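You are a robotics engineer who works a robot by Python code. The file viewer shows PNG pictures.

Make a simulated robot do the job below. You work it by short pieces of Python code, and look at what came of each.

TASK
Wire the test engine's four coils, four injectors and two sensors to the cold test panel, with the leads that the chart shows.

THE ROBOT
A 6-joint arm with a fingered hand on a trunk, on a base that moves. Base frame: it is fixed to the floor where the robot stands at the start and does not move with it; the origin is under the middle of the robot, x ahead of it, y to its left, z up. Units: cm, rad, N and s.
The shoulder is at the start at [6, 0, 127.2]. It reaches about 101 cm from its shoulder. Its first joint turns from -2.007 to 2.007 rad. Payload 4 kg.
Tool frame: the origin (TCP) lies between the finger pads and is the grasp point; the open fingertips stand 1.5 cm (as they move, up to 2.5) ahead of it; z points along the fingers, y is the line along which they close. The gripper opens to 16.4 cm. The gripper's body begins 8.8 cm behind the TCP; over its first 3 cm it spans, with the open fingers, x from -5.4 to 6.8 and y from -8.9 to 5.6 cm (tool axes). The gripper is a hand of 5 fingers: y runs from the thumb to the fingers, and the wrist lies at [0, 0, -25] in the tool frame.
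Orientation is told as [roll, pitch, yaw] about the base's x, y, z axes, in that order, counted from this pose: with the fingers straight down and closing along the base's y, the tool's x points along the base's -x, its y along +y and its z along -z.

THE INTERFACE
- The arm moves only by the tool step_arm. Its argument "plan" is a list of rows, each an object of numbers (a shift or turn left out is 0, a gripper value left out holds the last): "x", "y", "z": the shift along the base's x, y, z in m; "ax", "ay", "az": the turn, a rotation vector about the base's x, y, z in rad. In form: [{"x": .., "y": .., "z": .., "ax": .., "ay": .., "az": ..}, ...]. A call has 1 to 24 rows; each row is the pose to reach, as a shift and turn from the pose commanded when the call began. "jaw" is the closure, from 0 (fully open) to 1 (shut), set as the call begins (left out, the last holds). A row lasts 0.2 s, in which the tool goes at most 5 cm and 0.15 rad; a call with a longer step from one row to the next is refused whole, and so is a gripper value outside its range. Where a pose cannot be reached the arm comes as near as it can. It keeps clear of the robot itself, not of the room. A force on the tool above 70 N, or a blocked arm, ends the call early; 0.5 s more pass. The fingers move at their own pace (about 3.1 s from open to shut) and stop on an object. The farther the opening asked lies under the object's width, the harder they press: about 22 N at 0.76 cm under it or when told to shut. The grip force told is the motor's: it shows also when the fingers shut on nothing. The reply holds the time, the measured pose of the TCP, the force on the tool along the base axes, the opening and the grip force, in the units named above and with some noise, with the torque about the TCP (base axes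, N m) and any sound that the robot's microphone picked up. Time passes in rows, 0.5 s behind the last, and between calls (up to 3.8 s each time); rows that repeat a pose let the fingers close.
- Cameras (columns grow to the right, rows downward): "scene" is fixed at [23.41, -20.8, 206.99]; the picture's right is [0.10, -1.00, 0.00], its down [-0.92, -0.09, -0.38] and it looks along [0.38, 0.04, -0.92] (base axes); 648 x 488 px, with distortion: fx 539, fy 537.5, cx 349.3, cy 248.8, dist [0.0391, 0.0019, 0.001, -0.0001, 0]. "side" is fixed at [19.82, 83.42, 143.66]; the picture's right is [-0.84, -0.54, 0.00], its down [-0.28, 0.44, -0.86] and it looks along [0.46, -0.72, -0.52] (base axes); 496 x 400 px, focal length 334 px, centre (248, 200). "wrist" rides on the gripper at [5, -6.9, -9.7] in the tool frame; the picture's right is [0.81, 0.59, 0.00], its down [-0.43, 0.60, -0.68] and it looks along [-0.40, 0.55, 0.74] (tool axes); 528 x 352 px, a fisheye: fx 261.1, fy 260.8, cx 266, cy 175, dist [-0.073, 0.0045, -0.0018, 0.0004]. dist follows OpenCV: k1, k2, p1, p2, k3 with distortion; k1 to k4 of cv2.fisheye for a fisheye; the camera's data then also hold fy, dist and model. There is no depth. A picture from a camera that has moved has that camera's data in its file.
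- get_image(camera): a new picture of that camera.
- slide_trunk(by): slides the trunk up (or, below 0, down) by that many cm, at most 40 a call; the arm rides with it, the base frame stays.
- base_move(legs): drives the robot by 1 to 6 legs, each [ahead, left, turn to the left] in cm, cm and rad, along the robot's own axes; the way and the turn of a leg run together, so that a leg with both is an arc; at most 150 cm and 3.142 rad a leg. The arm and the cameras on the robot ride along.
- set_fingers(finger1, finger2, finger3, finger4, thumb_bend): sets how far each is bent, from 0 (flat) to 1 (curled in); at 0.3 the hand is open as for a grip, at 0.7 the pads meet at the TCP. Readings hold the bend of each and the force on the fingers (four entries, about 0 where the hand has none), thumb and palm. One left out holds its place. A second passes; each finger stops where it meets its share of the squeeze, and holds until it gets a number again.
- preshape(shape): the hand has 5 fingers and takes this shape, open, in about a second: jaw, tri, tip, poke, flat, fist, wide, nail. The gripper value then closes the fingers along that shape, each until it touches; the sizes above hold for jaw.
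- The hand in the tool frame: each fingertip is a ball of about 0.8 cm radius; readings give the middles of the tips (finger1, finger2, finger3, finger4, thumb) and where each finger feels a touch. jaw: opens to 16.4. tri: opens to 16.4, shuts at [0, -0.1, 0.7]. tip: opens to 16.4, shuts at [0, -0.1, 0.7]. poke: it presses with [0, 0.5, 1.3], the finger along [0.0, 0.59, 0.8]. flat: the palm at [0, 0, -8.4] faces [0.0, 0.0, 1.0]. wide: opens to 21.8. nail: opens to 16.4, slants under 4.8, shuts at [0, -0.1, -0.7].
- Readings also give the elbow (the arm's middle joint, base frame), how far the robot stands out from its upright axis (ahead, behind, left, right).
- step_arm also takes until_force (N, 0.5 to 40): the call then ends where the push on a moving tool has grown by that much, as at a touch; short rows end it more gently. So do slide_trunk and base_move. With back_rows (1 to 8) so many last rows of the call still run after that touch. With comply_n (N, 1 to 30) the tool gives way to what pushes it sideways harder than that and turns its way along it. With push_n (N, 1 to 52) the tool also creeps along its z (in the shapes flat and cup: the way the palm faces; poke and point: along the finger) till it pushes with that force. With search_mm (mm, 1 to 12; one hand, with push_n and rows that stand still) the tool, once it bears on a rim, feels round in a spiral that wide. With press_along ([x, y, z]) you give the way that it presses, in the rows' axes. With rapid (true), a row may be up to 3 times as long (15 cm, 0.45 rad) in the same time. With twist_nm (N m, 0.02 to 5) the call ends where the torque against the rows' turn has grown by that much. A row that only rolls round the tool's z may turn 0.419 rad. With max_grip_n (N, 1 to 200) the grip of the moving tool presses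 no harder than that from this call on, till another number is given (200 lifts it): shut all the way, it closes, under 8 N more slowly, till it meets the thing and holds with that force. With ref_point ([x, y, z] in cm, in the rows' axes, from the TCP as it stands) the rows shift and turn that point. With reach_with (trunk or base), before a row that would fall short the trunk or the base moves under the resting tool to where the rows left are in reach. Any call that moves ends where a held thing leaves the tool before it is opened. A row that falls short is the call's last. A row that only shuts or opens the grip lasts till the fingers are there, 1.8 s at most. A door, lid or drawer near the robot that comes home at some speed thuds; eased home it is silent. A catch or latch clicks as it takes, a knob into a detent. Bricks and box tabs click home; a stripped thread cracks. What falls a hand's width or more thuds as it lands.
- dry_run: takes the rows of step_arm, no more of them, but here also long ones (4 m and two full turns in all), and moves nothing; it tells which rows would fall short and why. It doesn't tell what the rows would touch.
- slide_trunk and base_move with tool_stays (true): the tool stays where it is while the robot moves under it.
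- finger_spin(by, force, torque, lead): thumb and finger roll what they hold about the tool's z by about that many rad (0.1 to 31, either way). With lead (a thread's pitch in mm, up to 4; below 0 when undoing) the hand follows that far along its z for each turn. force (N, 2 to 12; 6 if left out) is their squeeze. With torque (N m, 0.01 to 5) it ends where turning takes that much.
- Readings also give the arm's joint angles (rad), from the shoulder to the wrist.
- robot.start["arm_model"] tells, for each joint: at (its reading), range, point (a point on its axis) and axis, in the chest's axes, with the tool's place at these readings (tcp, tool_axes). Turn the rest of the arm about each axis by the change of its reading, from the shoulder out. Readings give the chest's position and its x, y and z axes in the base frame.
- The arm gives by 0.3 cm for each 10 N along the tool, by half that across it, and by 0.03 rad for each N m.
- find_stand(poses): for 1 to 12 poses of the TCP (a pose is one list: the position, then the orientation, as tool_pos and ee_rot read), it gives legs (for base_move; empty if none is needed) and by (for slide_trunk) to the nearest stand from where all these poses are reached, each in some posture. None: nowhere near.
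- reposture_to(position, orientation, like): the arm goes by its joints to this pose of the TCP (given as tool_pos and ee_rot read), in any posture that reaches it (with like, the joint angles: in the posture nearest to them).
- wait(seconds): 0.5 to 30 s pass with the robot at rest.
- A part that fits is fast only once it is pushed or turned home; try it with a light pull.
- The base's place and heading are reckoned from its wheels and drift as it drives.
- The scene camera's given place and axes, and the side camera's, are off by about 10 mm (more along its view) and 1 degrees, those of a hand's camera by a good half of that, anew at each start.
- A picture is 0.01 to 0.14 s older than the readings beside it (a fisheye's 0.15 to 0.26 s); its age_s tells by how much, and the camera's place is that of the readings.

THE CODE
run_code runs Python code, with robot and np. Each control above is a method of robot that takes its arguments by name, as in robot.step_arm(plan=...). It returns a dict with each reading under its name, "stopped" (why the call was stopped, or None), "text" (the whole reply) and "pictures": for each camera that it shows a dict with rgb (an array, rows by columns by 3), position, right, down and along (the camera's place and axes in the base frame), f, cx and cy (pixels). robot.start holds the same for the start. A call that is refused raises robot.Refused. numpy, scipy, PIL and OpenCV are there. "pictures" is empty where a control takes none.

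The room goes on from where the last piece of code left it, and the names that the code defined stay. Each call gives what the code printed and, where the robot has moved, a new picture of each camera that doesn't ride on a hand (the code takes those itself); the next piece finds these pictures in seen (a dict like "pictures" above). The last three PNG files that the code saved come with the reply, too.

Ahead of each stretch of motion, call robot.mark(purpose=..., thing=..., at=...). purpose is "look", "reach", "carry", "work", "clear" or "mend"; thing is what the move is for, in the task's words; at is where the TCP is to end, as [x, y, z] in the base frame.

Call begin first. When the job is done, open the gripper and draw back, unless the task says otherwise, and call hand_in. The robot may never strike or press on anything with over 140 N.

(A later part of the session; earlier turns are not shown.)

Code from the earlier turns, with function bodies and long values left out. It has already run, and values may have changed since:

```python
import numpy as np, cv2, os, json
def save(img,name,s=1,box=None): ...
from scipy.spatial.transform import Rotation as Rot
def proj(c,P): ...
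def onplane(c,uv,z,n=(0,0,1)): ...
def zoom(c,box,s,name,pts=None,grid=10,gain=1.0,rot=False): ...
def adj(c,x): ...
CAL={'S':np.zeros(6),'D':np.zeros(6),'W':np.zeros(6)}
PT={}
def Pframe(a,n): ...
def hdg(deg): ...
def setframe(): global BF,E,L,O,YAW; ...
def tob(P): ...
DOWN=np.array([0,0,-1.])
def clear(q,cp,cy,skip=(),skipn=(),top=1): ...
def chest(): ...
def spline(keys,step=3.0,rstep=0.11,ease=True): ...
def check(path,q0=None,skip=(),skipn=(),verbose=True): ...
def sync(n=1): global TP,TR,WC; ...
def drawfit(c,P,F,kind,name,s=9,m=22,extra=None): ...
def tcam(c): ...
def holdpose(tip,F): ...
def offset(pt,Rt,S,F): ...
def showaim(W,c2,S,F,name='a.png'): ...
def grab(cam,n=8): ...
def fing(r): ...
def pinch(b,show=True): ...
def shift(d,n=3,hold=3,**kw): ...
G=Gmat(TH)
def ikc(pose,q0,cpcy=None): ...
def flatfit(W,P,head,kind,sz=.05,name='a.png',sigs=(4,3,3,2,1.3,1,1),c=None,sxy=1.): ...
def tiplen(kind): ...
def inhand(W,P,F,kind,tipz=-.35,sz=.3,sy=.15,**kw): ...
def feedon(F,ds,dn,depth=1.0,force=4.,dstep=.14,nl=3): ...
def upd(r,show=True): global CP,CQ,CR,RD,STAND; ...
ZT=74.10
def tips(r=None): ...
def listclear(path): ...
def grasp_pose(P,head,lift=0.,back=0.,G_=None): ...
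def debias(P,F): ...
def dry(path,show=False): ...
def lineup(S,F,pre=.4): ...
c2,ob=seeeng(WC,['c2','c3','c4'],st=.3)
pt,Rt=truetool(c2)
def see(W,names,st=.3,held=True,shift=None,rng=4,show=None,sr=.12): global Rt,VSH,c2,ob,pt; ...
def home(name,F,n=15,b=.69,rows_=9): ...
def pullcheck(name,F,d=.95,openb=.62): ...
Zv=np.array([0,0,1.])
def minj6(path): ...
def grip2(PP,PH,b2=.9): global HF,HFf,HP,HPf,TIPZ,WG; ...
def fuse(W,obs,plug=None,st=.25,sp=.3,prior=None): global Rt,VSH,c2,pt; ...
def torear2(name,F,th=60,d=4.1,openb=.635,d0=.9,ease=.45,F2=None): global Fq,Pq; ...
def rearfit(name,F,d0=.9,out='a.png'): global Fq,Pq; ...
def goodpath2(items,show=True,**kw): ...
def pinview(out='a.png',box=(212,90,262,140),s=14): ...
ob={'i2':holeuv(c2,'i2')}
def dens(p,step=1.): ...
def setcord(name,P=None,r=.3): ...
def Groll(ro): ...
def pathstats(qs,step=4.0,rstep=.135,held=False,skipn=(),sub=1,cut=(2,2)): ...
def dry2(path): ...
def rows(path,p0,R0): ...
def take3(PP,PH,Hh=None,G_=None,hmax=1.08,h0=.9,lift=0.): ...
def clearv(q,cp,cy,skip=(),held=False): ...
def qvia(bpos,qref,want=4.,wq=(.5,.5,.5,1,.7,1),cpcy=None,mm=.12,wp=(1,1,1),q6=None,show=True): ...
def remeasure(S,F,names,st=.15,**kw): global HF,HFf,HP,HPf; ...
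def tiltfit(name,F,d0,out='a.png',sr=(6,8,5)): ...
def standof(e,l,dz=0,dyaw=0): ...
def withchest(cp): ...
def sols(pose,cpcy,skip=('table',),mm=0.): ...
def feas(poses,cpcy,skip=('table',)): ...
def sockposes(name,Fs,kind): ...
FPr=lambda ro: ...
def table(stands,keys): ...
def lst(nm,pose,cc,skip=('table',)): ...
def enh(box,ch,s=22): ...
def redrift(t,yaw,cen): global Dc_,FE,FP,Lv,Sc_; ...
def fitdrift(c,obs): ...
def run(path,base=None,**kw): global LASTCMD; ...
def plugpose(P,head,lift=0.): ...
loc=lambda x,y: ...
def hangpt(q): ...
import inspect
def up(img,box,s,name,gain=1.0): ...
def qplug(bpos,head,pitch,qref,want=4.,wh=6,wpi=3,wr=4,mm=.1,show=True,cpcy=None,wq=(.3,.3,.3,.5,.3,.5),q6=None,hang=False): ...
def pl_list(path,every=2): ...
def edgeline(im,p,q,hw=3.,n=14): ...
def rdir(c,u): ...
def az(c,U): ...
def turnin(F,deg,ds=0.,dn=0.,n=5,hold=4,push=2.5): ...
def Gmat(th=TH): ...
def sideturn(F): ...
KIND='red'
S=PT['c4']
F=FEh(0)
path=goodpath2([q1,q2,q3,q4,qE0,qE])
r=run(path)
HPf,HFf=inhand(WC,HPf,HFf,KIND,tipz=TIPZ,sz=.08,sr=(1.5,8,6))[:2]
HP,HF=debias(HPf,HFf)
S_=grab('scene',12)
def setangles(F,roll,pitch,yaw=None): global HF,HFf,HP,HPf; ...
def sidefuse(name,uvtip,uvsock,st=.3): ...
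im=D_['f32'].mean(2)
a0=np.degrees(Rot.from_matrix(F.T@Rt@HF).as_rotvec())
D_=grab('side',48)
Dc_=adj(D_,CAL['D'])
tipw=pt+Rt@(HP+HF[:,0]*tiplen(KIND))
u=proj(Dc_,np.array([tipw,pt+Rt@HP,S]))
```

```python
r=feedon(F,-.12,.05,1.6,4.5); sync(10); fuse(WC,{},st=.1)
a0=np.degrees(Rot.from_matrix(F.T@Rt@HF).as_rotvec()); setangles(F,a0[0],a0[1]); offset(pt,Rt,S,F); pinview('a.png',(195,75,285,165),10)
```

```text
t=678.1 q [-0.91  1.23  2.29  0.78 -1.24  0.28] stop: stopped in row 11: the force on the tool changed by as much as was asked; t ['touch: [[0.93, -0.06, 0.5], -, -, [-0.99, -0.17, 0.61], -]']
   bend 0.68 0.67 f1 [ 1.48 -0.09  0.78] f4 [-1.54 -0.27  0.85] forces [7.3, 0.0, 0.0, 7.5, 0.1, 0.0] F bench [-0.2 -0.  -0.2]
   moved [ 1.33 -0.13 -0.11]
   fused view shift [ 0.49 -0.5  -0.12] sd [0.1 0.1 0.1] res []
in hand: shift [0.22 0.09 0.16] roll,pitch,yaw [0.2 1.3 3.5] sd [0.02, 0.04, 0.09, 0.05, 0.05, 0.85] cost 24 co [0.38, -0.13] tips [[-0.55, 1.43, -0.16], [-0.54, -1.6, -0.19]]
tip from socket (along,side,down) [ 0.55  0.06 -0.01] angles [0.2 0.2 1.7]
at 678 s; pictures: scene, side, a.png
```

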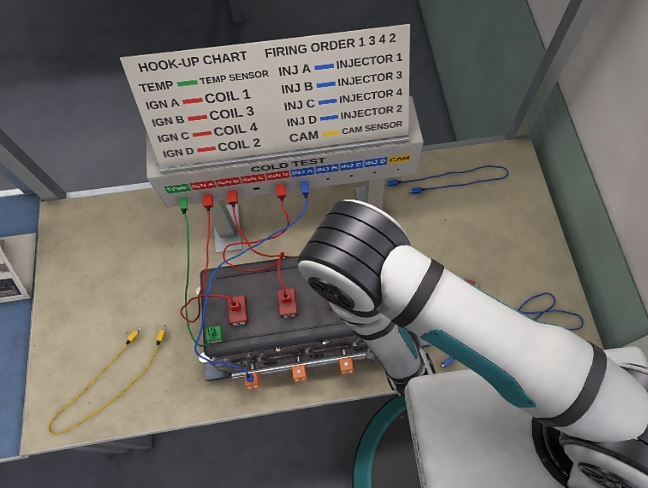

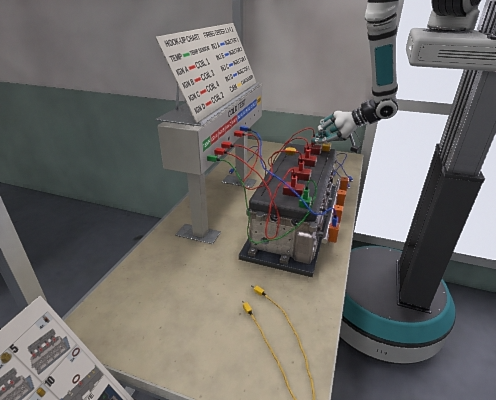

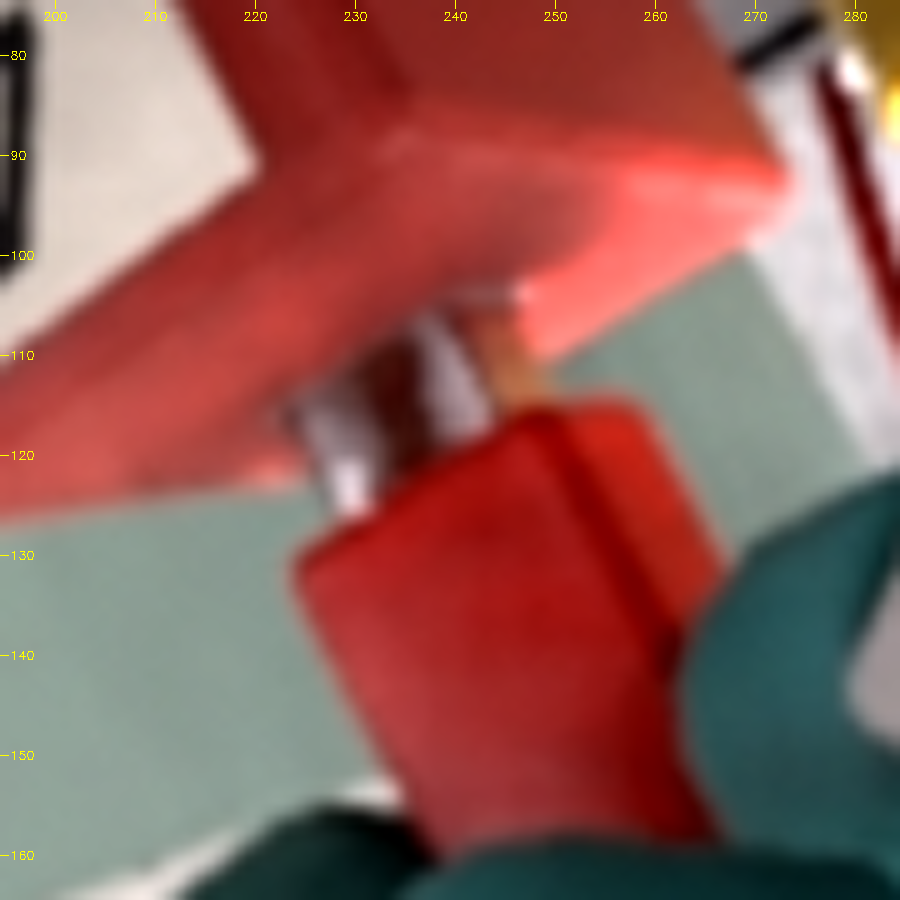

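```python
r=shift(F@[.72,0,.05],4,2); sync(8); fuse(WC,{},st=.1); pinview('b.png',(195,75,285,165),8)
fz=np.array(r.get('mean force',r['wrist_force']))@F[:,0]; print(fz)
if fz<-2.5:
    torear2('c4',F,th=60,d=4.1,openb=.635,d0=.8); v=rearfit('c4',F,.8)
```

```text
t=679.4 q [-0.91  1.25  2.27  0.77 -1.24  0.28] stop:  ['touch: [[0.9, 0.08, 0.43], -, -, [-0.98, -0.01, 0.48], -]']
   bend 0.69 0.67 f1 [1.39 0.02 0.7 ] f4 [-1.5  -0.03  0.86] forces [7.8, 0.0, 0.1, 7.9, 0.0, 0.1] F bench [-1.  -0.3  7.6]
   bench [-24.32 -16.02  99.33]
   fused view shift [ 0.49 -0.5  -0.12] sd [0.1 0.1 0.1] res []
-7.56
t=680.0 q [-0.91  1.24  2.28  0.77 -1.24  0.28] stop:  ['touch: [[0.81, -0.12, 0.52], -, -, [-1.01, -0.12, 0.64], -]']
   bend 0.68 0.67 f1 [ 1.41 -0.04  0.76] f4 [-1.51 -0.08  0.91] forces [7.8, 0.0, 0.0, 7.7, 0.1, 0.1] F bench [-0.8 -0.1  2.1]
   bench [-24.11 -16.03  99.62]
t=681.2 q [-0.9   1.24  2.28  0.77 -1.24  0.28] stop:  
   bend 0.63 0.63 f1 [ 2.2  -0.72  1.  ] f4 [-2.16 -0.57  0.96] forces [0.0, 0.0, 0.0, 0.1, 0.0, 0.1] F bench [-0.2  0.2  0.4]
   fused view shift [ 0.49 -0.5  -0.12] sd [0.1 0.1 0.1] res []
rows 4 margin 0.19 dq 0.17 q end [-0.66  0.89  2.37  0.54 -0.62  0.12] min clear [(2.1, 'c4', 'f4tip', 0), (2.8, 'c4', 'f4tip', 1)] end (3.3, 'c4', 'f4tip', 3)
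t=682.5 q [-0.67  0.89  2.37  0.55 -0.62  0.12] stop:  
   err [-0.11 -0.11 -0.04] [-0.    0.01  0.  ] bench [-23.96 -16.08 101.76]
   bend 0.63 0.63 f1 [ 2.2  -0.72  1.  ] f4 [-2.16 -0.57  0.96] forces [0.0, 0.0, 0.0, 0.0, 0.1, 0.0] F bench [-1.   0.5  0.4]
   fused view shift [ 0.49 -0.5  -0.12] sd [0.1 0.1 0.1] res []
   plug from nominal [-0.11  0.01  0.12] angles [-2.16, -1.01, -0.52] cost 19 closed tips from the plug's back [-0.86 -0.11 -0.2 ]
at 682 s; pictures: scene, side, b.png, a.png
```

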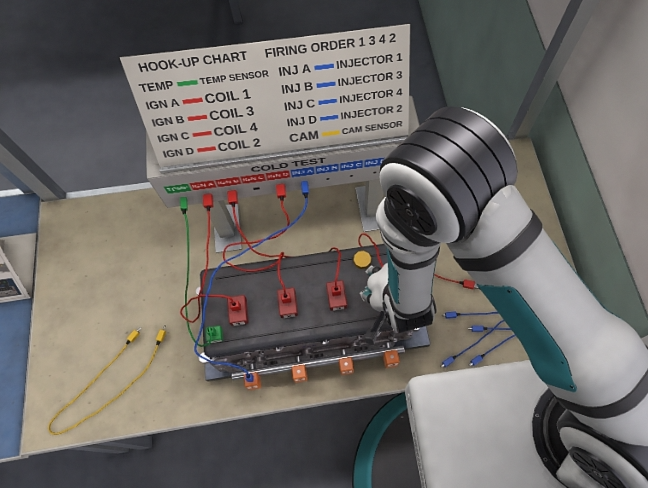

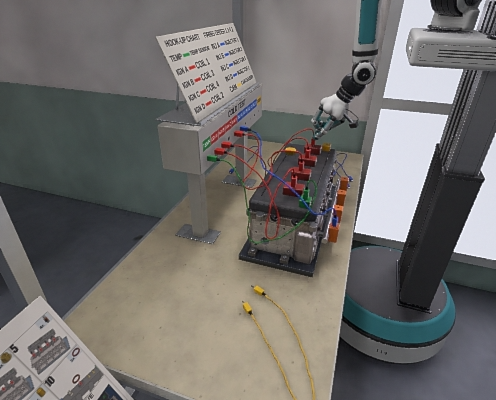

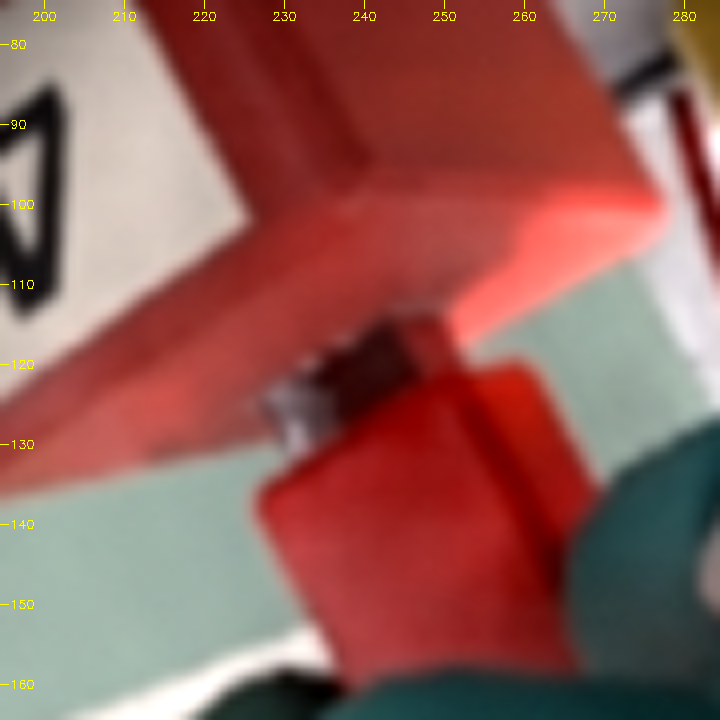

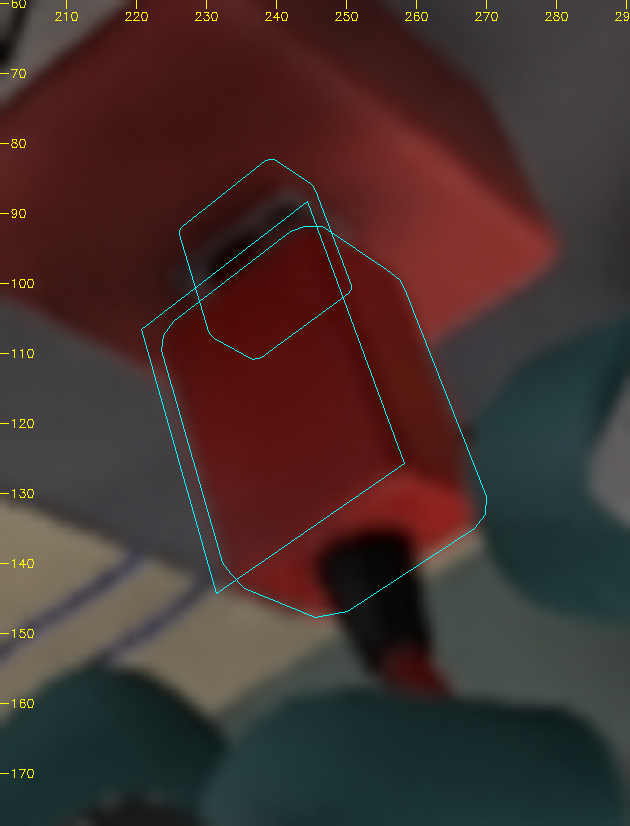

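```python
ok=home('c4',F,n=18,b=.695); print(ok); sync(8); zoom(WC,(190,60,290,180),7,'a.png',gain=1.3)
if ok:
    Wp=pullcheck('c4',F,d=1.1); zoom(WC,(190,60,290,180),6,'b.png',gain=1.3)
    S_=grab('scene',24); Sc_=adj(S_,CAL['S']); zoom(S_,(345,215,505,320),7,'c.png',gain=1.2)
```

```text
t=683.8 q [-0.67  0.89  2.37  0.55 -0.62  0.12] stop:  
   bend 0.69 0.69 f1 [ 0.91 -0.3   0.83] f4 [-1.03 -0.29  0.89] forces [0.0, 0.1, 0.0, 0.0, 0.0, 0.0] F bench [-0.1  0.1 -0.1]
t=686.1 q [-0.67  0.93  2.35  0.54 -0.64  0.14] stop:  ['touch: [[0.53, -0.43, 1.34], -, -, [-0.56, -0.45, 1.33], -]', 'heard: snap']
   bend 0.7 0.7 f1 [ 0.92 -0.05  0.79] f4 [-0.87 -0.07  0.83] forces [5.5, 0.1, 0.0, 7.4, 0.0, 0.1] F bench [-0.4 -0.1 10.4]
   end force [-11.3  -0.4  -1. ]
True
t=687.5 q [-0.67  0.9   2.36  0.55 -0.63  0.13] stop: stopped in row 5: the held thing left the tool; the commanded pose is now t 
   bend 0.69 0.69 f1 [ 1.02 -0.3   0.95] f4 [-1.02 -0.27  1.  ] forces [0.0, 0.0, 0.1, 0.0, 0.1, 0.1] F bench [0.2 0.2 0.2]
   bench [-23.96 -16.08 101.28]
   pull -0.2 N
t=688.8 q [-0.67  0.9   2.36  0.55 -0.63  0.13] stop:  
   bend 0.62 0.62 f1 [ 2.26 -0.78  0.92] f4 [-2.27 -0.7   0.91] forces [0.0, 0.1, 0.0, 0.0, 0.1, 0.1] F bench [-0.1  0.2  0.2]
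at 689 s; pictures: scene, side, a.png, b.png, c.png
```

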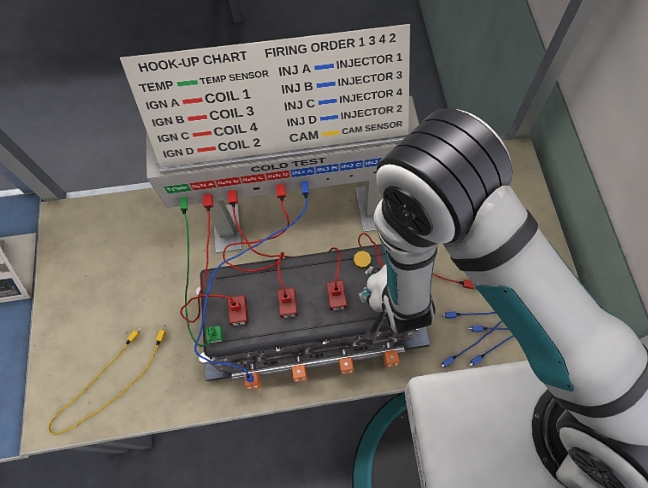

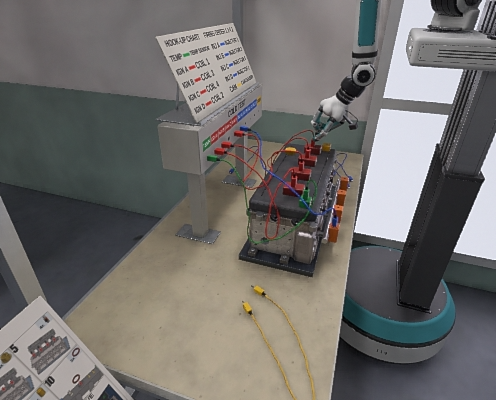

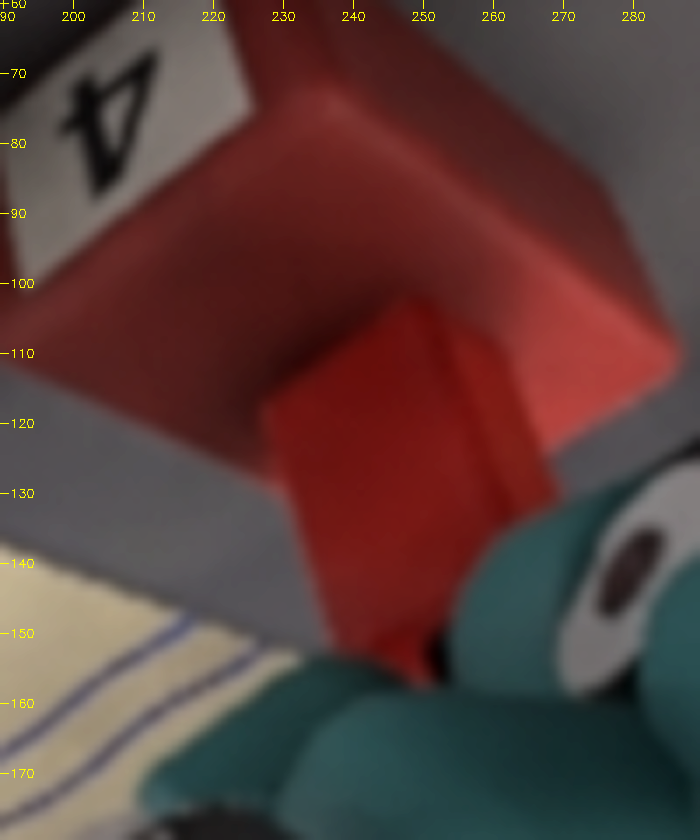

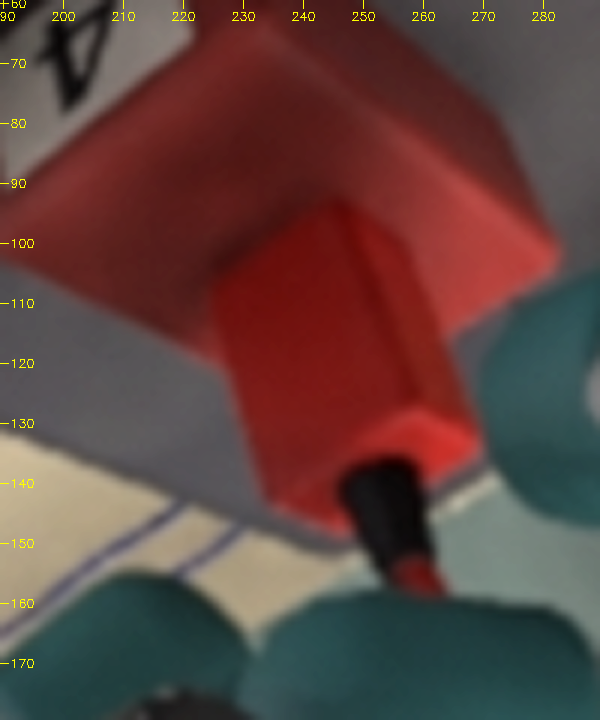

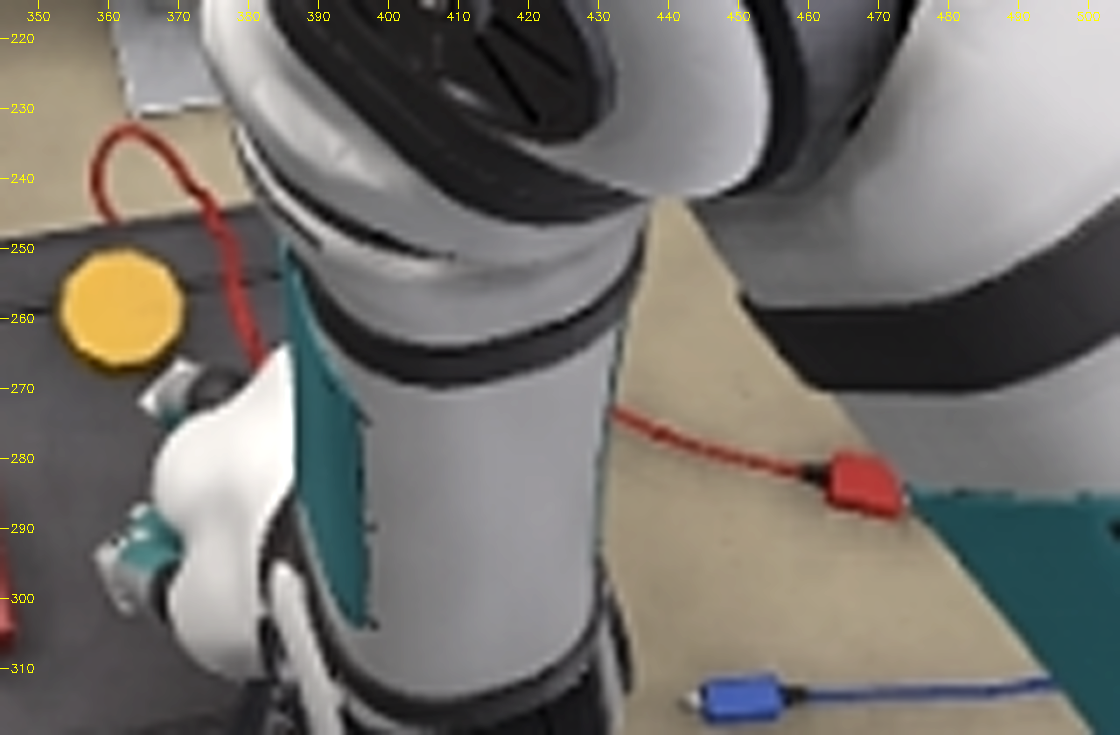

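```python
PP,PH=flatfit(None,onplane(Sc_,(468.5,284),ZT+.65),YAW-115,'red',c=Sc_,name='a.png')
P2,H2=flatfit(None,onplane(Sc_,(468.5,284),ZT+.9),YAW-115,'redS',c=Sc_,name='b.png')
for th in (35,25,15,5):
    for dh in (-10,0,10):
        g=grasp_pose(PP,PH+dh,G_=Gmat(np.radians(th)))
        print(th,dh,[(round(m,2),q.round(2).tolist(),clear(q,*chest(),skip=('table',))) for m,q,cl in sols(g,chest(),('table',),-.05)])
```

```text
flat: bench [-18.98 -40.48  74.75] head -99.2 (bench -112.9) moved [-0.02  0.14 -0.    2.09] sd [0.04 0.05 0.05 1.63] cost 42
flat: bench [-19.15 -40.36  75.  ] head -102.7 (bench -116.4) moved [-0.12  0.16  0.   -1.35] sd [0.05 0.06 0.05 1.76] cost 52
35 -10 [(0.57, [-0.14, 1.8, 1.03, -0.62, 0.85, -0.32], (-1.4, 'engine', 'wrist')), (0.18, [-0.14, 1.8, 1.03, 2.52, -0.85, 2.82], (-1.5, 'engine', 'wrist'))]
35 0 [(0.64, [-0.18, 1.77, 1.13, -0.77, 0.77, -0.3], (-2.3, 'engine', 'wrist')), (0.16, [-0.18, 1.77, 1.13, 2.37, -0.77, 2.84], (-2.3, 'engine', 'wrist'))]
35 10 [(0.71, [-0.2, 1.74, 1.22, -0.95, 0.7, -0.26], (-2.6, 'engine', 'wrist')), (0.12, [-0.2, 1.74, 1.22, 2.19, -0.7, 2.89], (-2.6, 'engine', 'wrist'))]
25 -10 [(0.82, [-0.08, 1.69, 1.23, -0.65, 0.6, -0.32], (2.5, 'engine', 'wrist')), (0.18, [-0.08, 1.69, 1.23, 2.5, -0.6, 2.82], (2.5, 'engine', 'wrist'))]
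25 0 [(0.87, [-0.1, 1.67, 1.29, -0.81, 0.54, -0.3], (1.9, 'engine', 'wrist')), (0.16, [-0.1, 1.67, 1.29, 2.33, -0.54, 2.84], (1.9, 'engine', 'wrist'))]
25 10 [(0.92, [-0.12, 1.66, 1.36, -1.01, 0.49, -0.25], (1.6, 'engine', 'wrist')), (0.11, [-0.12, 1.66, 1.36, 2.13, -0.49, 2.89], (1.6, 'engine', 'wrist'))]
15 -10 [(1.05, [-0.0, 1.62, 1.37, -0.66, 0.36, -0.36], (6.3, 'elugs', 'hous')), (0.22, [-0.0, 1.62, 1.37, 2.48, -0.36, 2.78], (6.3, 'engine', 'wrist'))]
15 0 [(1.09, [-0.02, 1.61, 1.41, -0.83, 0.33, -0.35], (5.9, 'elugs', 'hous')), (0.21, [-0.02, 1.61, 1.41, 2.31, -0.33, 2.8], (5.9, 'elugs', 'hous'))]
15 10 [(1.1, [-0.03, 1.6, 1.45, -1.05, 0.29, -0.29], (5.5, 'elugs', 'hous')), (0.15, [-0.03, 1.6, 1.45, 2.09, -0.29, 2.85], (5.5, 'elugs', 'hous'))]
5 -10 [(1.09, [0.08, 1.58, 1.47, -0.54, 0.15, -0.55], (7.3, 'ebase', 'f2pip')), (0.26, [0.08, 1.58, 1.47, 2.6, -0.15, 2.59], (7.4, 'ebase', 'f2pip'))]
5 0 [(1.08, [0.08, 1.58, 1.49, -0.68, 0.13, -0.58], (7.3, 'ebase', 'f2pip')), (0.4, [0.08, 1.58, 1.49, 2.46, -0.13, 2.56], (7.3, 'ebase', 'f2pip'))]
5 10 [(1.06, [0.08, 1.58, 1.51, -0.87, 0.11, -0.57], (7.5, 'ebase', 'f2pip')), (0.43, [0.08, 1.58, 1.51, 2.27, -0.11, 2.57], (7.5, 'ebase', 'f2pip'))]
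at 689 s; pictures: a.png, b.png
```

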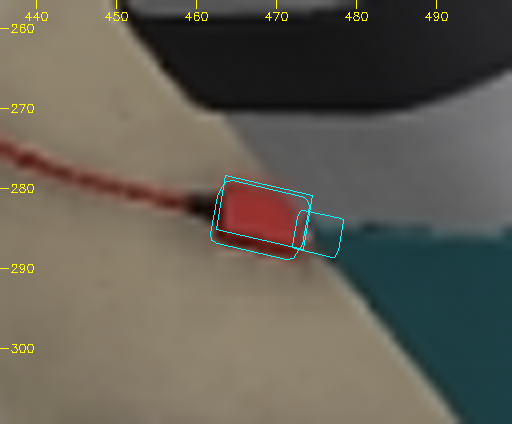

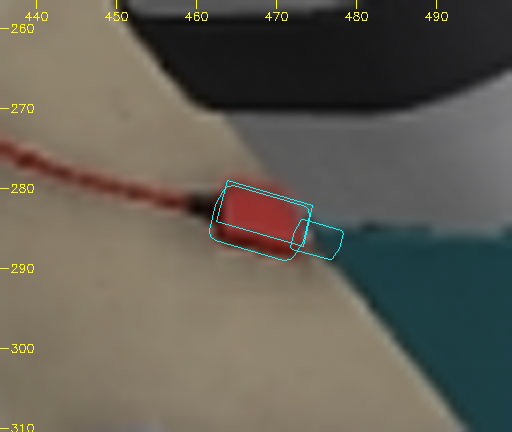

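```python
setcord('red4',dens(np.array([[-23,-16.5,100],[-22,-16.5,104],[-17,-16,106],[-11,-15,103],[-6,-14,96],[-5,-15,86],[-7,-20,78],[-12,-28,75]],float),2.))
G20=Gmat(np.radians(18)); gG=grasp_pose(PP,PH,4,1,G_=G20); qG=ikc(gG,[-.05,1.55,1.5,-.82,.42,-.33]); print(qG,clear(qG,*chest(),top=3))
q_=ikc(grasp_pose(PP,PH,0,0,G_=G20),qG); print(q_,clear(q_,*chest(),skip=('table',),top=3))
for d,dh in ((5,-10),(6,-15),(5,-20),(7,-10)):
    Pn=PP+hdg(PH-dh*.3)*d; q_=ikc(grasp_pose(Pn,PH+dh),qG); print(d,dh,tob(Pn).round(1),q_,clear(q_,*chest(),skip=('table',),top=2))
q1=ikc((TP-E*3+Zv*2.5,TR),CQ); print(q1,clear(q1,*chest(),top=3))
q2=qvia((-25,-29,106),q1*.55+qG*.45,want=6)
q3=qvia((-20,-40,92),q1*.12+qG*.88,want=6,q6=.25)
path=goodpath2([q1,q2,q3,qG])
if path: listclear(path)
```

```text
[-0.07  1.51  1.49 -0.81  0.39 -0.32] [(4.1, 'table', 'f1tip'), (5.2, 'elugs', 'lobe'), (5.9, 'engine', 'hous')]
[-0.05  1.63  1.38 -0.83  0.39 -0.33] [(4.8, 'elugs', 'hous'), (4.8, 'engine', 'wrist'), (6.2, 'ebase', 'f2pip')]
5 -10 [-20.7 -45.2  74.7] [-0.05  1.77  1.12 -0.73  0.78 -0.3 ] [(2.7, 'elugs', 'wrist'), (2.9, 'engine', 'wrist')]
6 -15 [-20.9 -46.2  74.7] [-0.01  1.78  1.08 -0.68  0.81 -0.31] [(4.1, 'elugs', 'wrist'), (4.5, 'engine', 'wrist')]
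5 -20 [-20.4 -45.3  74.7] [-0.01  1.8   1.01 -0.59  0.86 -0.31] [(4.1, 'elugs', 'wrist'), (4.6, 'engine', 'wrist')]
7 -10 [-21.4 -47.1  74.7] [-0.01  1.76  1.15 -0.78  0.76 -0.28] [(4.3, 'elugs', 'wrist'), (4.7, 'engine', 'wrist')]
[-0.73  0.83  2.46  0.58 -0.63  0.16] [(2.4, 'Pc4', 'f4tip'), (3.3, 'red4~0', 'f4tip'), (3.5, 'red4~1', 'f3dip')]
   via [-25. -29. 106.] [-0.14  0.65  2.43 -0.04 -0.09 -0.06] (9.0, 'cam', 'f1tip') plug dir [-0.7  -0.17 -0.7 ] from i1 49
   via [-20. -40.  92.] [ 0.01  1.16  1.83 -0.65  0.38 -0.26] (9.7, 'elugs', 'f2pip') plug dir [-0.6  -0.73 -0.33] from i1 58
rows 18 margin 0.11 dq 0.17 q end [-0.07  1.51  1.49 -0.81  0.39 -0.32] min clear [(0.5, 'red4~1', 'f1tip', 2), (1.3, 'Pc4', 'f4tip', 0)] end (4.1, 'table', 'f1tip', 17)
   way [[-26, -16, 102], [-24, -19, 105], [-24, -26, 106], [-25, -30, 106], [-26, -33, 104], [-24, -36, 100], [-21, -39, 95], [-19, -40, 88], [-18, -39, 81]] min|j6| 0.034 dry True
0 [-26. -16. 102.] [-0.69  0.88  2.41  0.56 -0.63  0.14] [(1.3, 'Pc4', 'f4tip'), (1.9, 'red4~1', 'f3dip')]
2 [-24. -19. 105.] [-0.52  0.73  2.45  0.39 -0.47  0.09] [(0.5, 'red4~1', 'f1tip'), (1.0, 'red4~2', 'f1tip')]
4 [-24. -26. 106.] [-0.25  0.67  2.43  0.11 -0.22 -0.  ] [(5.7, 'Pc4', 'f1tip'), (5.9, 'red4~1', 'f1dip')]
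6 [-25. -30. 106.] [-0.12  0.66  2.41 -0.11 -0.04 -0.06] [(9.1, 'cam', 'f1tip'), (9.8, 'red4~2', 'f2pip')]
8 [-26. -33. 104.] [-0.06  0.73  2.32 -0.26  0.11 -0.14] [(9.8, 'cam', 'f1tip'), (10.9, 'engine', 'f1tip')]
10 [-24. -36. 100.] [-0.02  0.88  2.14 -0.43  0.26 -0.19] [(11.0, 'cam', 'f2pip'), (11.4, 'engine', 'f2pip')]
12 [-21. -39.  95.] [ 0.01  1.08  1.92 -0.59  0.37 -0.25] [(10.3, 'elugs', 'f2pip'), (10.5, 'engine', 'f2pip')]
14 [-19. -40.  88.] [-0.    1.27  1.72 -0.71  0.39 -0.29] [(8.7, 'elugs', 'f2pp'), (9.2, 'engine', 'kn')]
16 [-18. -39.  81.] [-0.05  1.47  1.53 -0.8   0.39 -0.32] [(5.7, 'elugs', 'lobe'), (5.7, 'table', 'f1tip')]
at 689 s; pictures: scene, side
```

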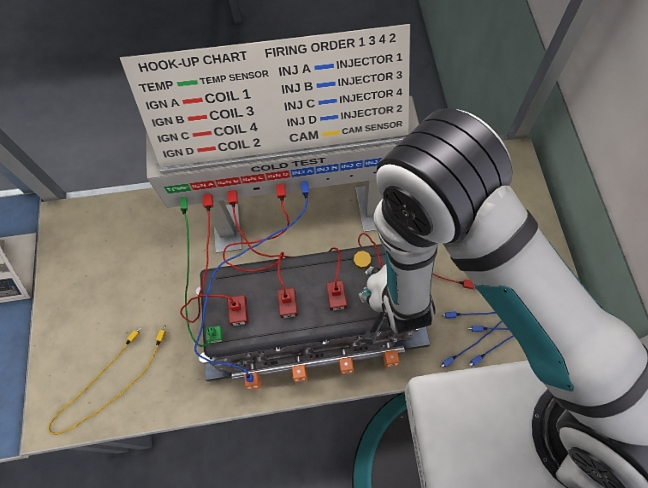

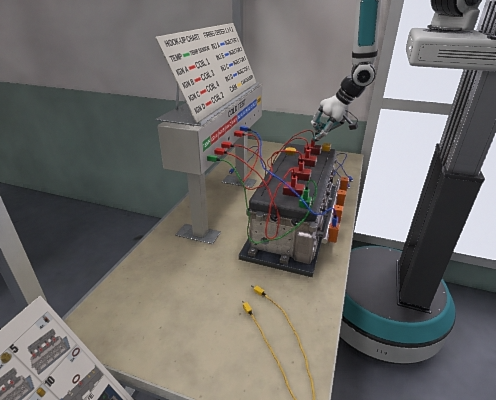

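```python
q1=ikc((TP-E*4+Zv*2.,TR),CQ); print(q1,clear(q1,*chest(),top=3))
q2=qvia((-29,-27,106),q1*.62+qG*.38,want=6,mm=.06)
q3=qvia((-22,-40,93),q1*.12+qG*.88,want=6,q6=.25)
path=goodpath2([q1,q2,q3,qG])
if path:
    listclear(path[:8]); mm,wc_,_,_=check(path[2:],verbose=False,q0=ikc(path[1],CQ)) if 'q0' in inspect.signature(check).parameters else (0,(9,),0,0); print(wc_)
    if wc_[0]>1.5 and minj6(path)>.025:
        robot.mark(purpose='reach',thing='free plug of the red lead of coil 4',at=grasp_pose(PP,PH,G_=G20)[0].round(1).tolist())
        r=run(path); fing(r); sync(8); PP,PH=flatfit(WC,PP,PH,'red'); save(WC['rgb'],'b.png',2)
```

```text
[-0.75  0.84  2.47  0.58 -0.66  0.19] [(3.4, 'Pc4', 'f4tip'), (4.2, 'red4~0', 'f4tip'), (4.3, 'red4~1', 'f3dip')]
   via [-29. -27. 106.] [-0.23  0.63  2.51  0.06 -0.13 -0.01] (8.3, 'cam', 'f1tip') plug dir [-0.72 -0.12 -0.68] from i1 46
   via [-22. -40.  93.] [ 0.    1.13  1.88 -0.65  0.4  -0.26] (10.0, 'elugs', 'f2pip') plug dir [-0.61 -0.73 -0.3 ] from i1 57
rows 17 margin 0.06 dq 0.19 q end [-0.07  1.51  1.49 -0.81  0.39 -0.32] min clear [(1.3, 'Pc4', 'f4tip', 0), (2.4, 'Pc4', 'f1tip', 2)] end (4.1, 'table', 'f1tip', 16)
   way [[-26, -16, 102], [-27, -17, 104], [-27, -20, 105], [-27, -23, 106], [-28, -26, 106], [-30, -28, 105], [-31, -30, 105], [-30, -32, 103], [-29, -34, 101], [-27, -36, 99], [-25, -38, 97], [-23, -40, 94], [-21, -40, 91], [-19, -40, 88], [-18, -40, 85], [-18, -39, 81], [-18, -38, 80]] min|j6| 0.041 dry True
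0 [-26. -16. 102.] [-0.7   0.89  2.4   0.56 -0.65  0.16] [(1.3, 'Pc4', 'f4tip'), (2.0, 'red4~1', 'f3dip')]
2 [-27. -20. 105.] [-0.52  0.72  2.49  0.38 -0.45  0.12] [(2.4, 'Pc4', 'f1tip'), (3.3, 'red4~0', 'f1tip')]
4 [-28. -26. 106.] [-0.25  0.64  2.5   0.09 -0.16  0.01] [(8.0, 'cam', 'f1tip'), (8.2, 'Pc4', 'f1tip')]
6 [-31. -30. 105.] [-0.14  0.68  2.44 -0.13  0.04 -0.09] [(8.8, 'cam', 'f1tip'), (10.0, 'engine', 'f1tip')]
(2.4, 'Pc4', 'f1tip', 0)
t=692.8 q [-0.07  1.51  1.5  -0.81  0.39 -0.32] stop:  
   err [ 0.33 -0.02 -0.02] [ 0.03 -0.07 -0.  ] bench [-17.75 -38.42  79.71]
   bend 0.62 0.62 f1 [ 2.26 -0.78  0.92] f4 [-2.29 -0.79  0.92] forces [0.1, 0.0, 0.0, 0.1, 0.1, 0.0] F bench [ 0.1 -0.2 -0.1]
flat: bench [-18.92 -40.36  74.7 ] head -98.9 (bench -112.6) moved [ 0.03  0.12 -0.05  0.35] sd [0.02 0.01 0.04 0.29] cost 17
at 693 s; pictures: scene, side, a.png, b.png
```

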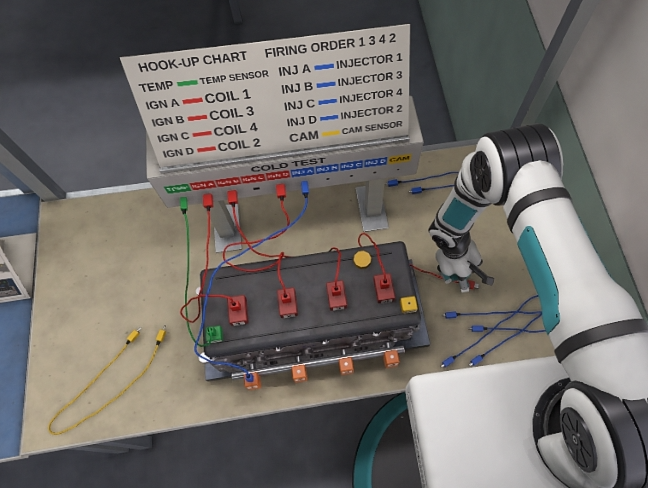

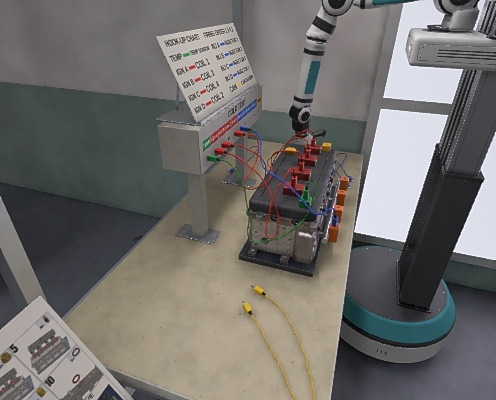

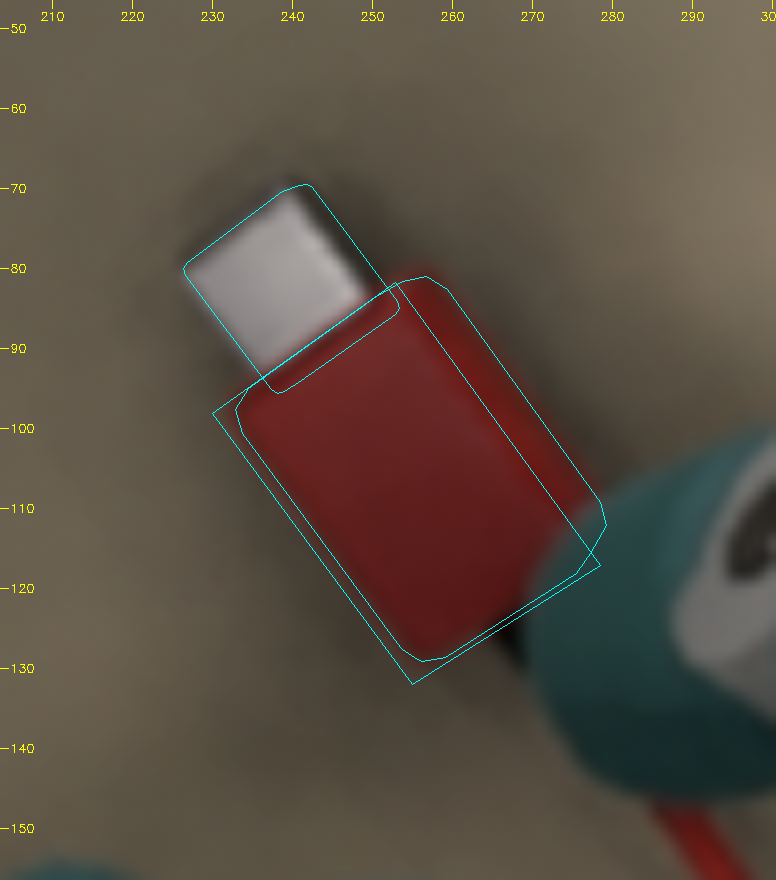

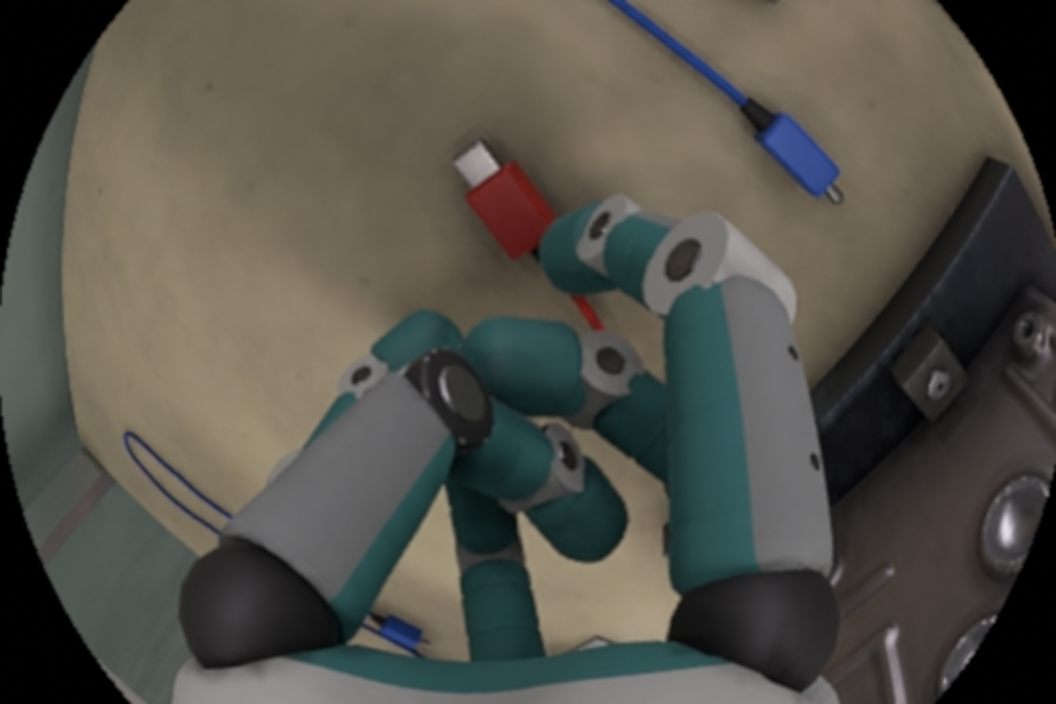

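```python
KIND='red'; XG=-.6
g=grasp_pose(PP,PH,0,G_=G20); path=spline([(TP,TR),grasp_pose(PP,PH,1.4,.1,G20),g],1.3,.06)+[g]; assert dry(path)
r=run(path); fing(r); sync(6); PP,PH=flatfit(WC,PP,PH,KIND,sigs=(3,2,1.3,1,1),name=None); Fb=Pframe(hdg(PH),DOWN)
t=tips()@TR.T+TP; o=(t-PP)@Fb; m=o.mean(0); h=t[:,2].mean()-ZT; print('   tips in plug frame',o.round(2).tolist(),'over bench',t[:,2]-ZT)
if abs(m[1])<.45 and XG-.25<m[0]<XG+.75 and .6<h<1.1:
    pinch(.73); sync(4)
    c0_=TP+TR@tips().mean(0); tl=tips().mean(0); print('pinch point',tob(c0_))
    path=[]; N=7
    for i in range(1,N+1):
        u=i/N; us=u*u*(3-2*u); hd=PH-16*us
        R=grasp_pose(PP,hd,G_=Gmat(np.radians(18+19*u**1.5)))[1]; cpt_=c0_+hdg(PH+3)*5.5*us; path.append((cpt_-R@tl,R))
    path+=[path[-1]]; check(path,skip=('table',))
    robot.mark(purpose='carry',thing='red plug of coil 4: slide it clear of the engine for a slanted grip',at=path[-1][0].round(1).tolist())
    if dry(path):
        r=run(path); fing(r); sync(10); PP=PP+hdg(PH+3)*5.5; PH=PH-16
        P_,F_=inhand(WC,TR.T@(PP-TP),G,KIND,tipz=-.15,sz=.1,sr=(2,10,6))[:2]; drawfit(tcam(WC),P_,F_,KIND,'a.png',8); print('tips over bench',(tips()@TR.T+TP)[:,2]-ZT)
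```

```text
t=694.2 q [-0.06  1.61  1.41 -0.85  0.38 -0.29] stop:  
   err [-0.2   0.07  0.28] [-0.16  0.08 -0.05] bench [-18.58 -39.02  76.01]
   bend 0.62 0.62 f1 [ 2.26 -0.78  0.92] f4 [-2.29 -0.79  0.92] forces [0.0, 0.0, 0.0, 0.0, 0.1, 0.0] F bench [0.4 0.3 0.3]
flat: bench [-19.01 -40.36  74.77] head -97.9 (bench -111.6) moved [-0.09 -0.02  0.02  0.96] sd [0.02 0.01 0.04 0.35] cost 24
   tips in plug frame [[-0.42, 2.38, -0.62], [-0.33, -2.17, -0.62]] over bench [1.29 1.28]
at 694 s; pictures: scene, side
```

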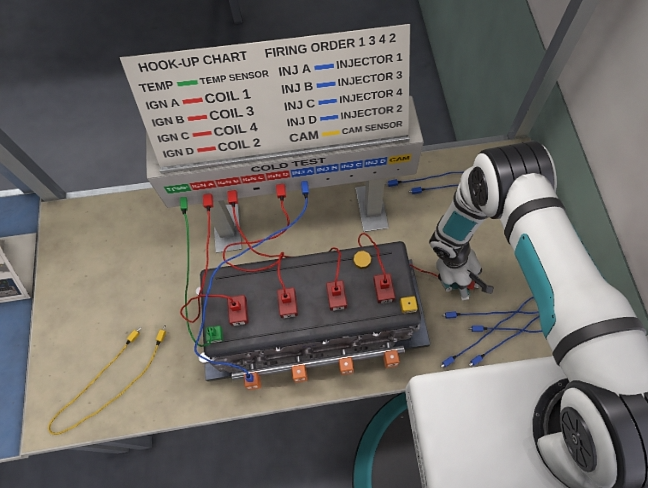

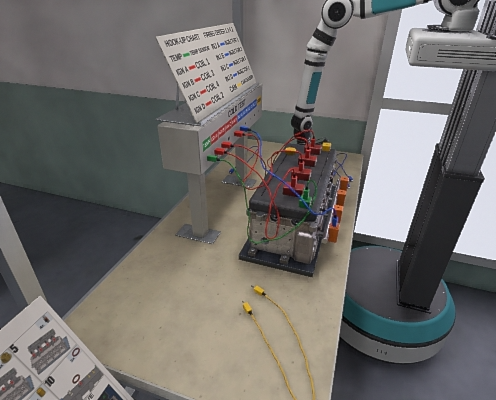

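```python
shift(-Fb[:,1]*m[1]+Zv*(.88-h),n=1,hold=1); sync(4)
t=tips()@TR.T+TP; h=t[:,2].mean()-ZT; print('over bench',h)
if .6<h<1.1:
    pinch(.73); sync(4)
    c0_=TP+TR@tips().mean(0); tl=tips().mean(0); print('pinch point',tob(c0_))
    path=[]; N=7
    for i in range(1,N+1):
        u=i/N; us=u*u*(3-2*u); hd=PH-16*us
        R=grasp_pose(PP,hd,G_=Gmat(np.radians(18+19*u**1.5)))[1]; cpt_=c0_+hdg(PH+3)*5.5*us; path.append((cpt_-R@tl,R))
    path+=[path[-1]]; check(path,skip=('table',))
    robot.mark(purpose='carry',thing='red plug of coil 4: slide it clear of the engine for a slanted grip',at=path[-1][0].round(1).tolist())
    if dry(path):
        r=run(path); fing(r); sync(10); PP=PP+hdg(PH+3)*5.5; PH=PH-16
        P_,F_=inhand(WC,TR.T@(PP-TP),G,KIND,tipz=-.15,sz=.1,sr=(2,10,6))[:2]; drawfit(tcam(WC),P_,F_,KIND,'a.png',8); print('tips over bench',(tips()@TR.T+TP)[:,2]-ZT)
```

```text
t=694.6 q [-0.06  1.63  1.39 -0.85  0.38 -0.3 ] stop:  
   bend 0.62 0.62 f1 [ 2.26 -0.78  0.92] f4 [-2.29 -0.79  0.92] forces [0.0, 0.0, 0.1, 0.1, 0.0, 0.1] F bench [0.  0.2 0.1]
   bench [-18.66 -39.19  75.38]
over bench 0.6478546123956619
t=695.9 q [-0.06  1.62  1.4  -0.84  0.39 -0.3 ] stop:  ['touch: [[1.12, -0.32, 1.26], -, -, [-1.22, -0.38, 1.37], -]']
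   bend 0.65 0.64 f1 [ 1.58 -0.4   1.24] f4 [-1.49 -0.46  1.29] forces [8.8, 0.0, 0.1, 8.3, 0.0, 0.0] F bench [-0.1  0.2  4.3]
pinch point [-18.92 -39.78  74.7 ]
rows 8 margin 0.56 dq 0.10 q end [-0.04  1.8   1.05 -0.66  0.86 -0.3 ] min clear [(2.7, 'elugs', 'wrist', 6), (2.7, 'elugs', 'wrist', 7)] end (2.7, 'elugs', 'wrist', 7)
t=696.8 q [-0.06  1.62  1.38 -0.82  0.4  -0.33] stop: stopped in row 3: the held thing left the tool; the commanded pose is now t ['touch: [[1.0, -0.41, 0.98], -, -, [-1.12, -0.32, 1.21], -]']
   err [0.34 5.17 0.18] [17.58 -4.77 14.75] bench [-18.42 -39.2   75.63]
   bend 0.64 0.65 f1 [ 1.57 -0.53  1.3 ] f4 [-1.53 -0.29  1.37] forces [5.1, 0.1, 0.0, 5.8, 0.0, 0.1] F bench [-0.1  1.5  2.2]
in hand: shift [ 5.95 -0.22 -1.24] roll,pitch,yaw [ 0.  16.1 -2.1] sd [0.12, 0.13, 0.22, 1.98, 2.44, 1.75] cost 1 co [-0.01, 0.0] tips [[-5.95, 1.57, -0.21], [-6.04, -1.53, -0.05]]
tips over bench [0.49 0.32]
at 697 s; pictures: scene, side, a.png
```

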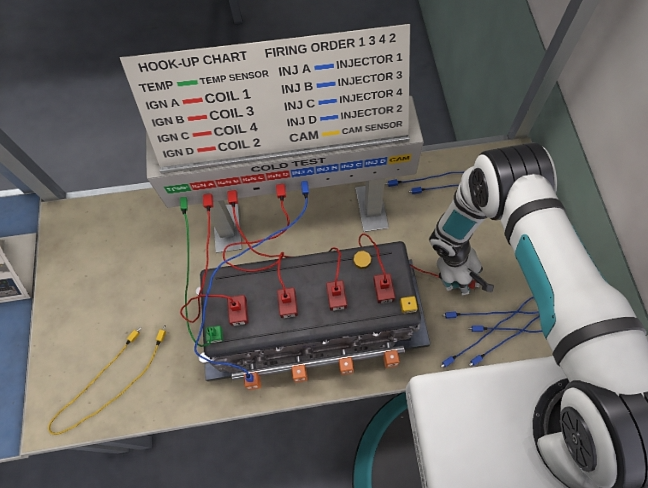

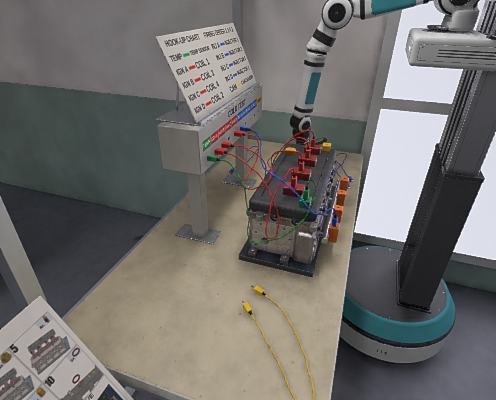

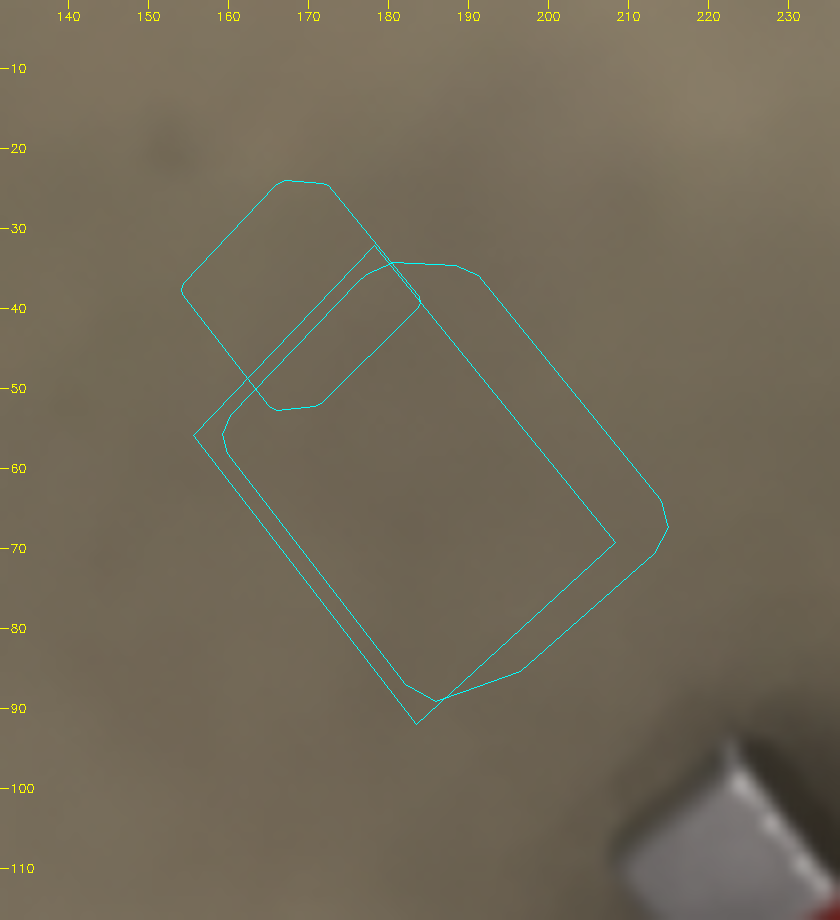

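```python
PH=PH+16; PP=PP-hdg(PH+3)*5.5; sync(12)
PP,PH=flatfit(WC,PP,PH,KIND); Fb=Pframe(hdg(PH),DOWN); t=tips()@TR.T+TP; print(((t-PP)@Fb).round(2),t[:,2]-ZT); save(WC['rgb'],'b.png',2)
```

```text
flat: bench [-18.99 -40.41  74.69] head -97.5 (bench -111.2) moved [ 0.03 -0.04 -0.06  0.38] sd [0.02 0.01 0.04 0.46] cost 30
[[-0.46  1.51  0.1 ]
 [-0.58 -1.6   0.27]] [0.49 0.32]
at 697 s; pictures: a.png, b.png
```

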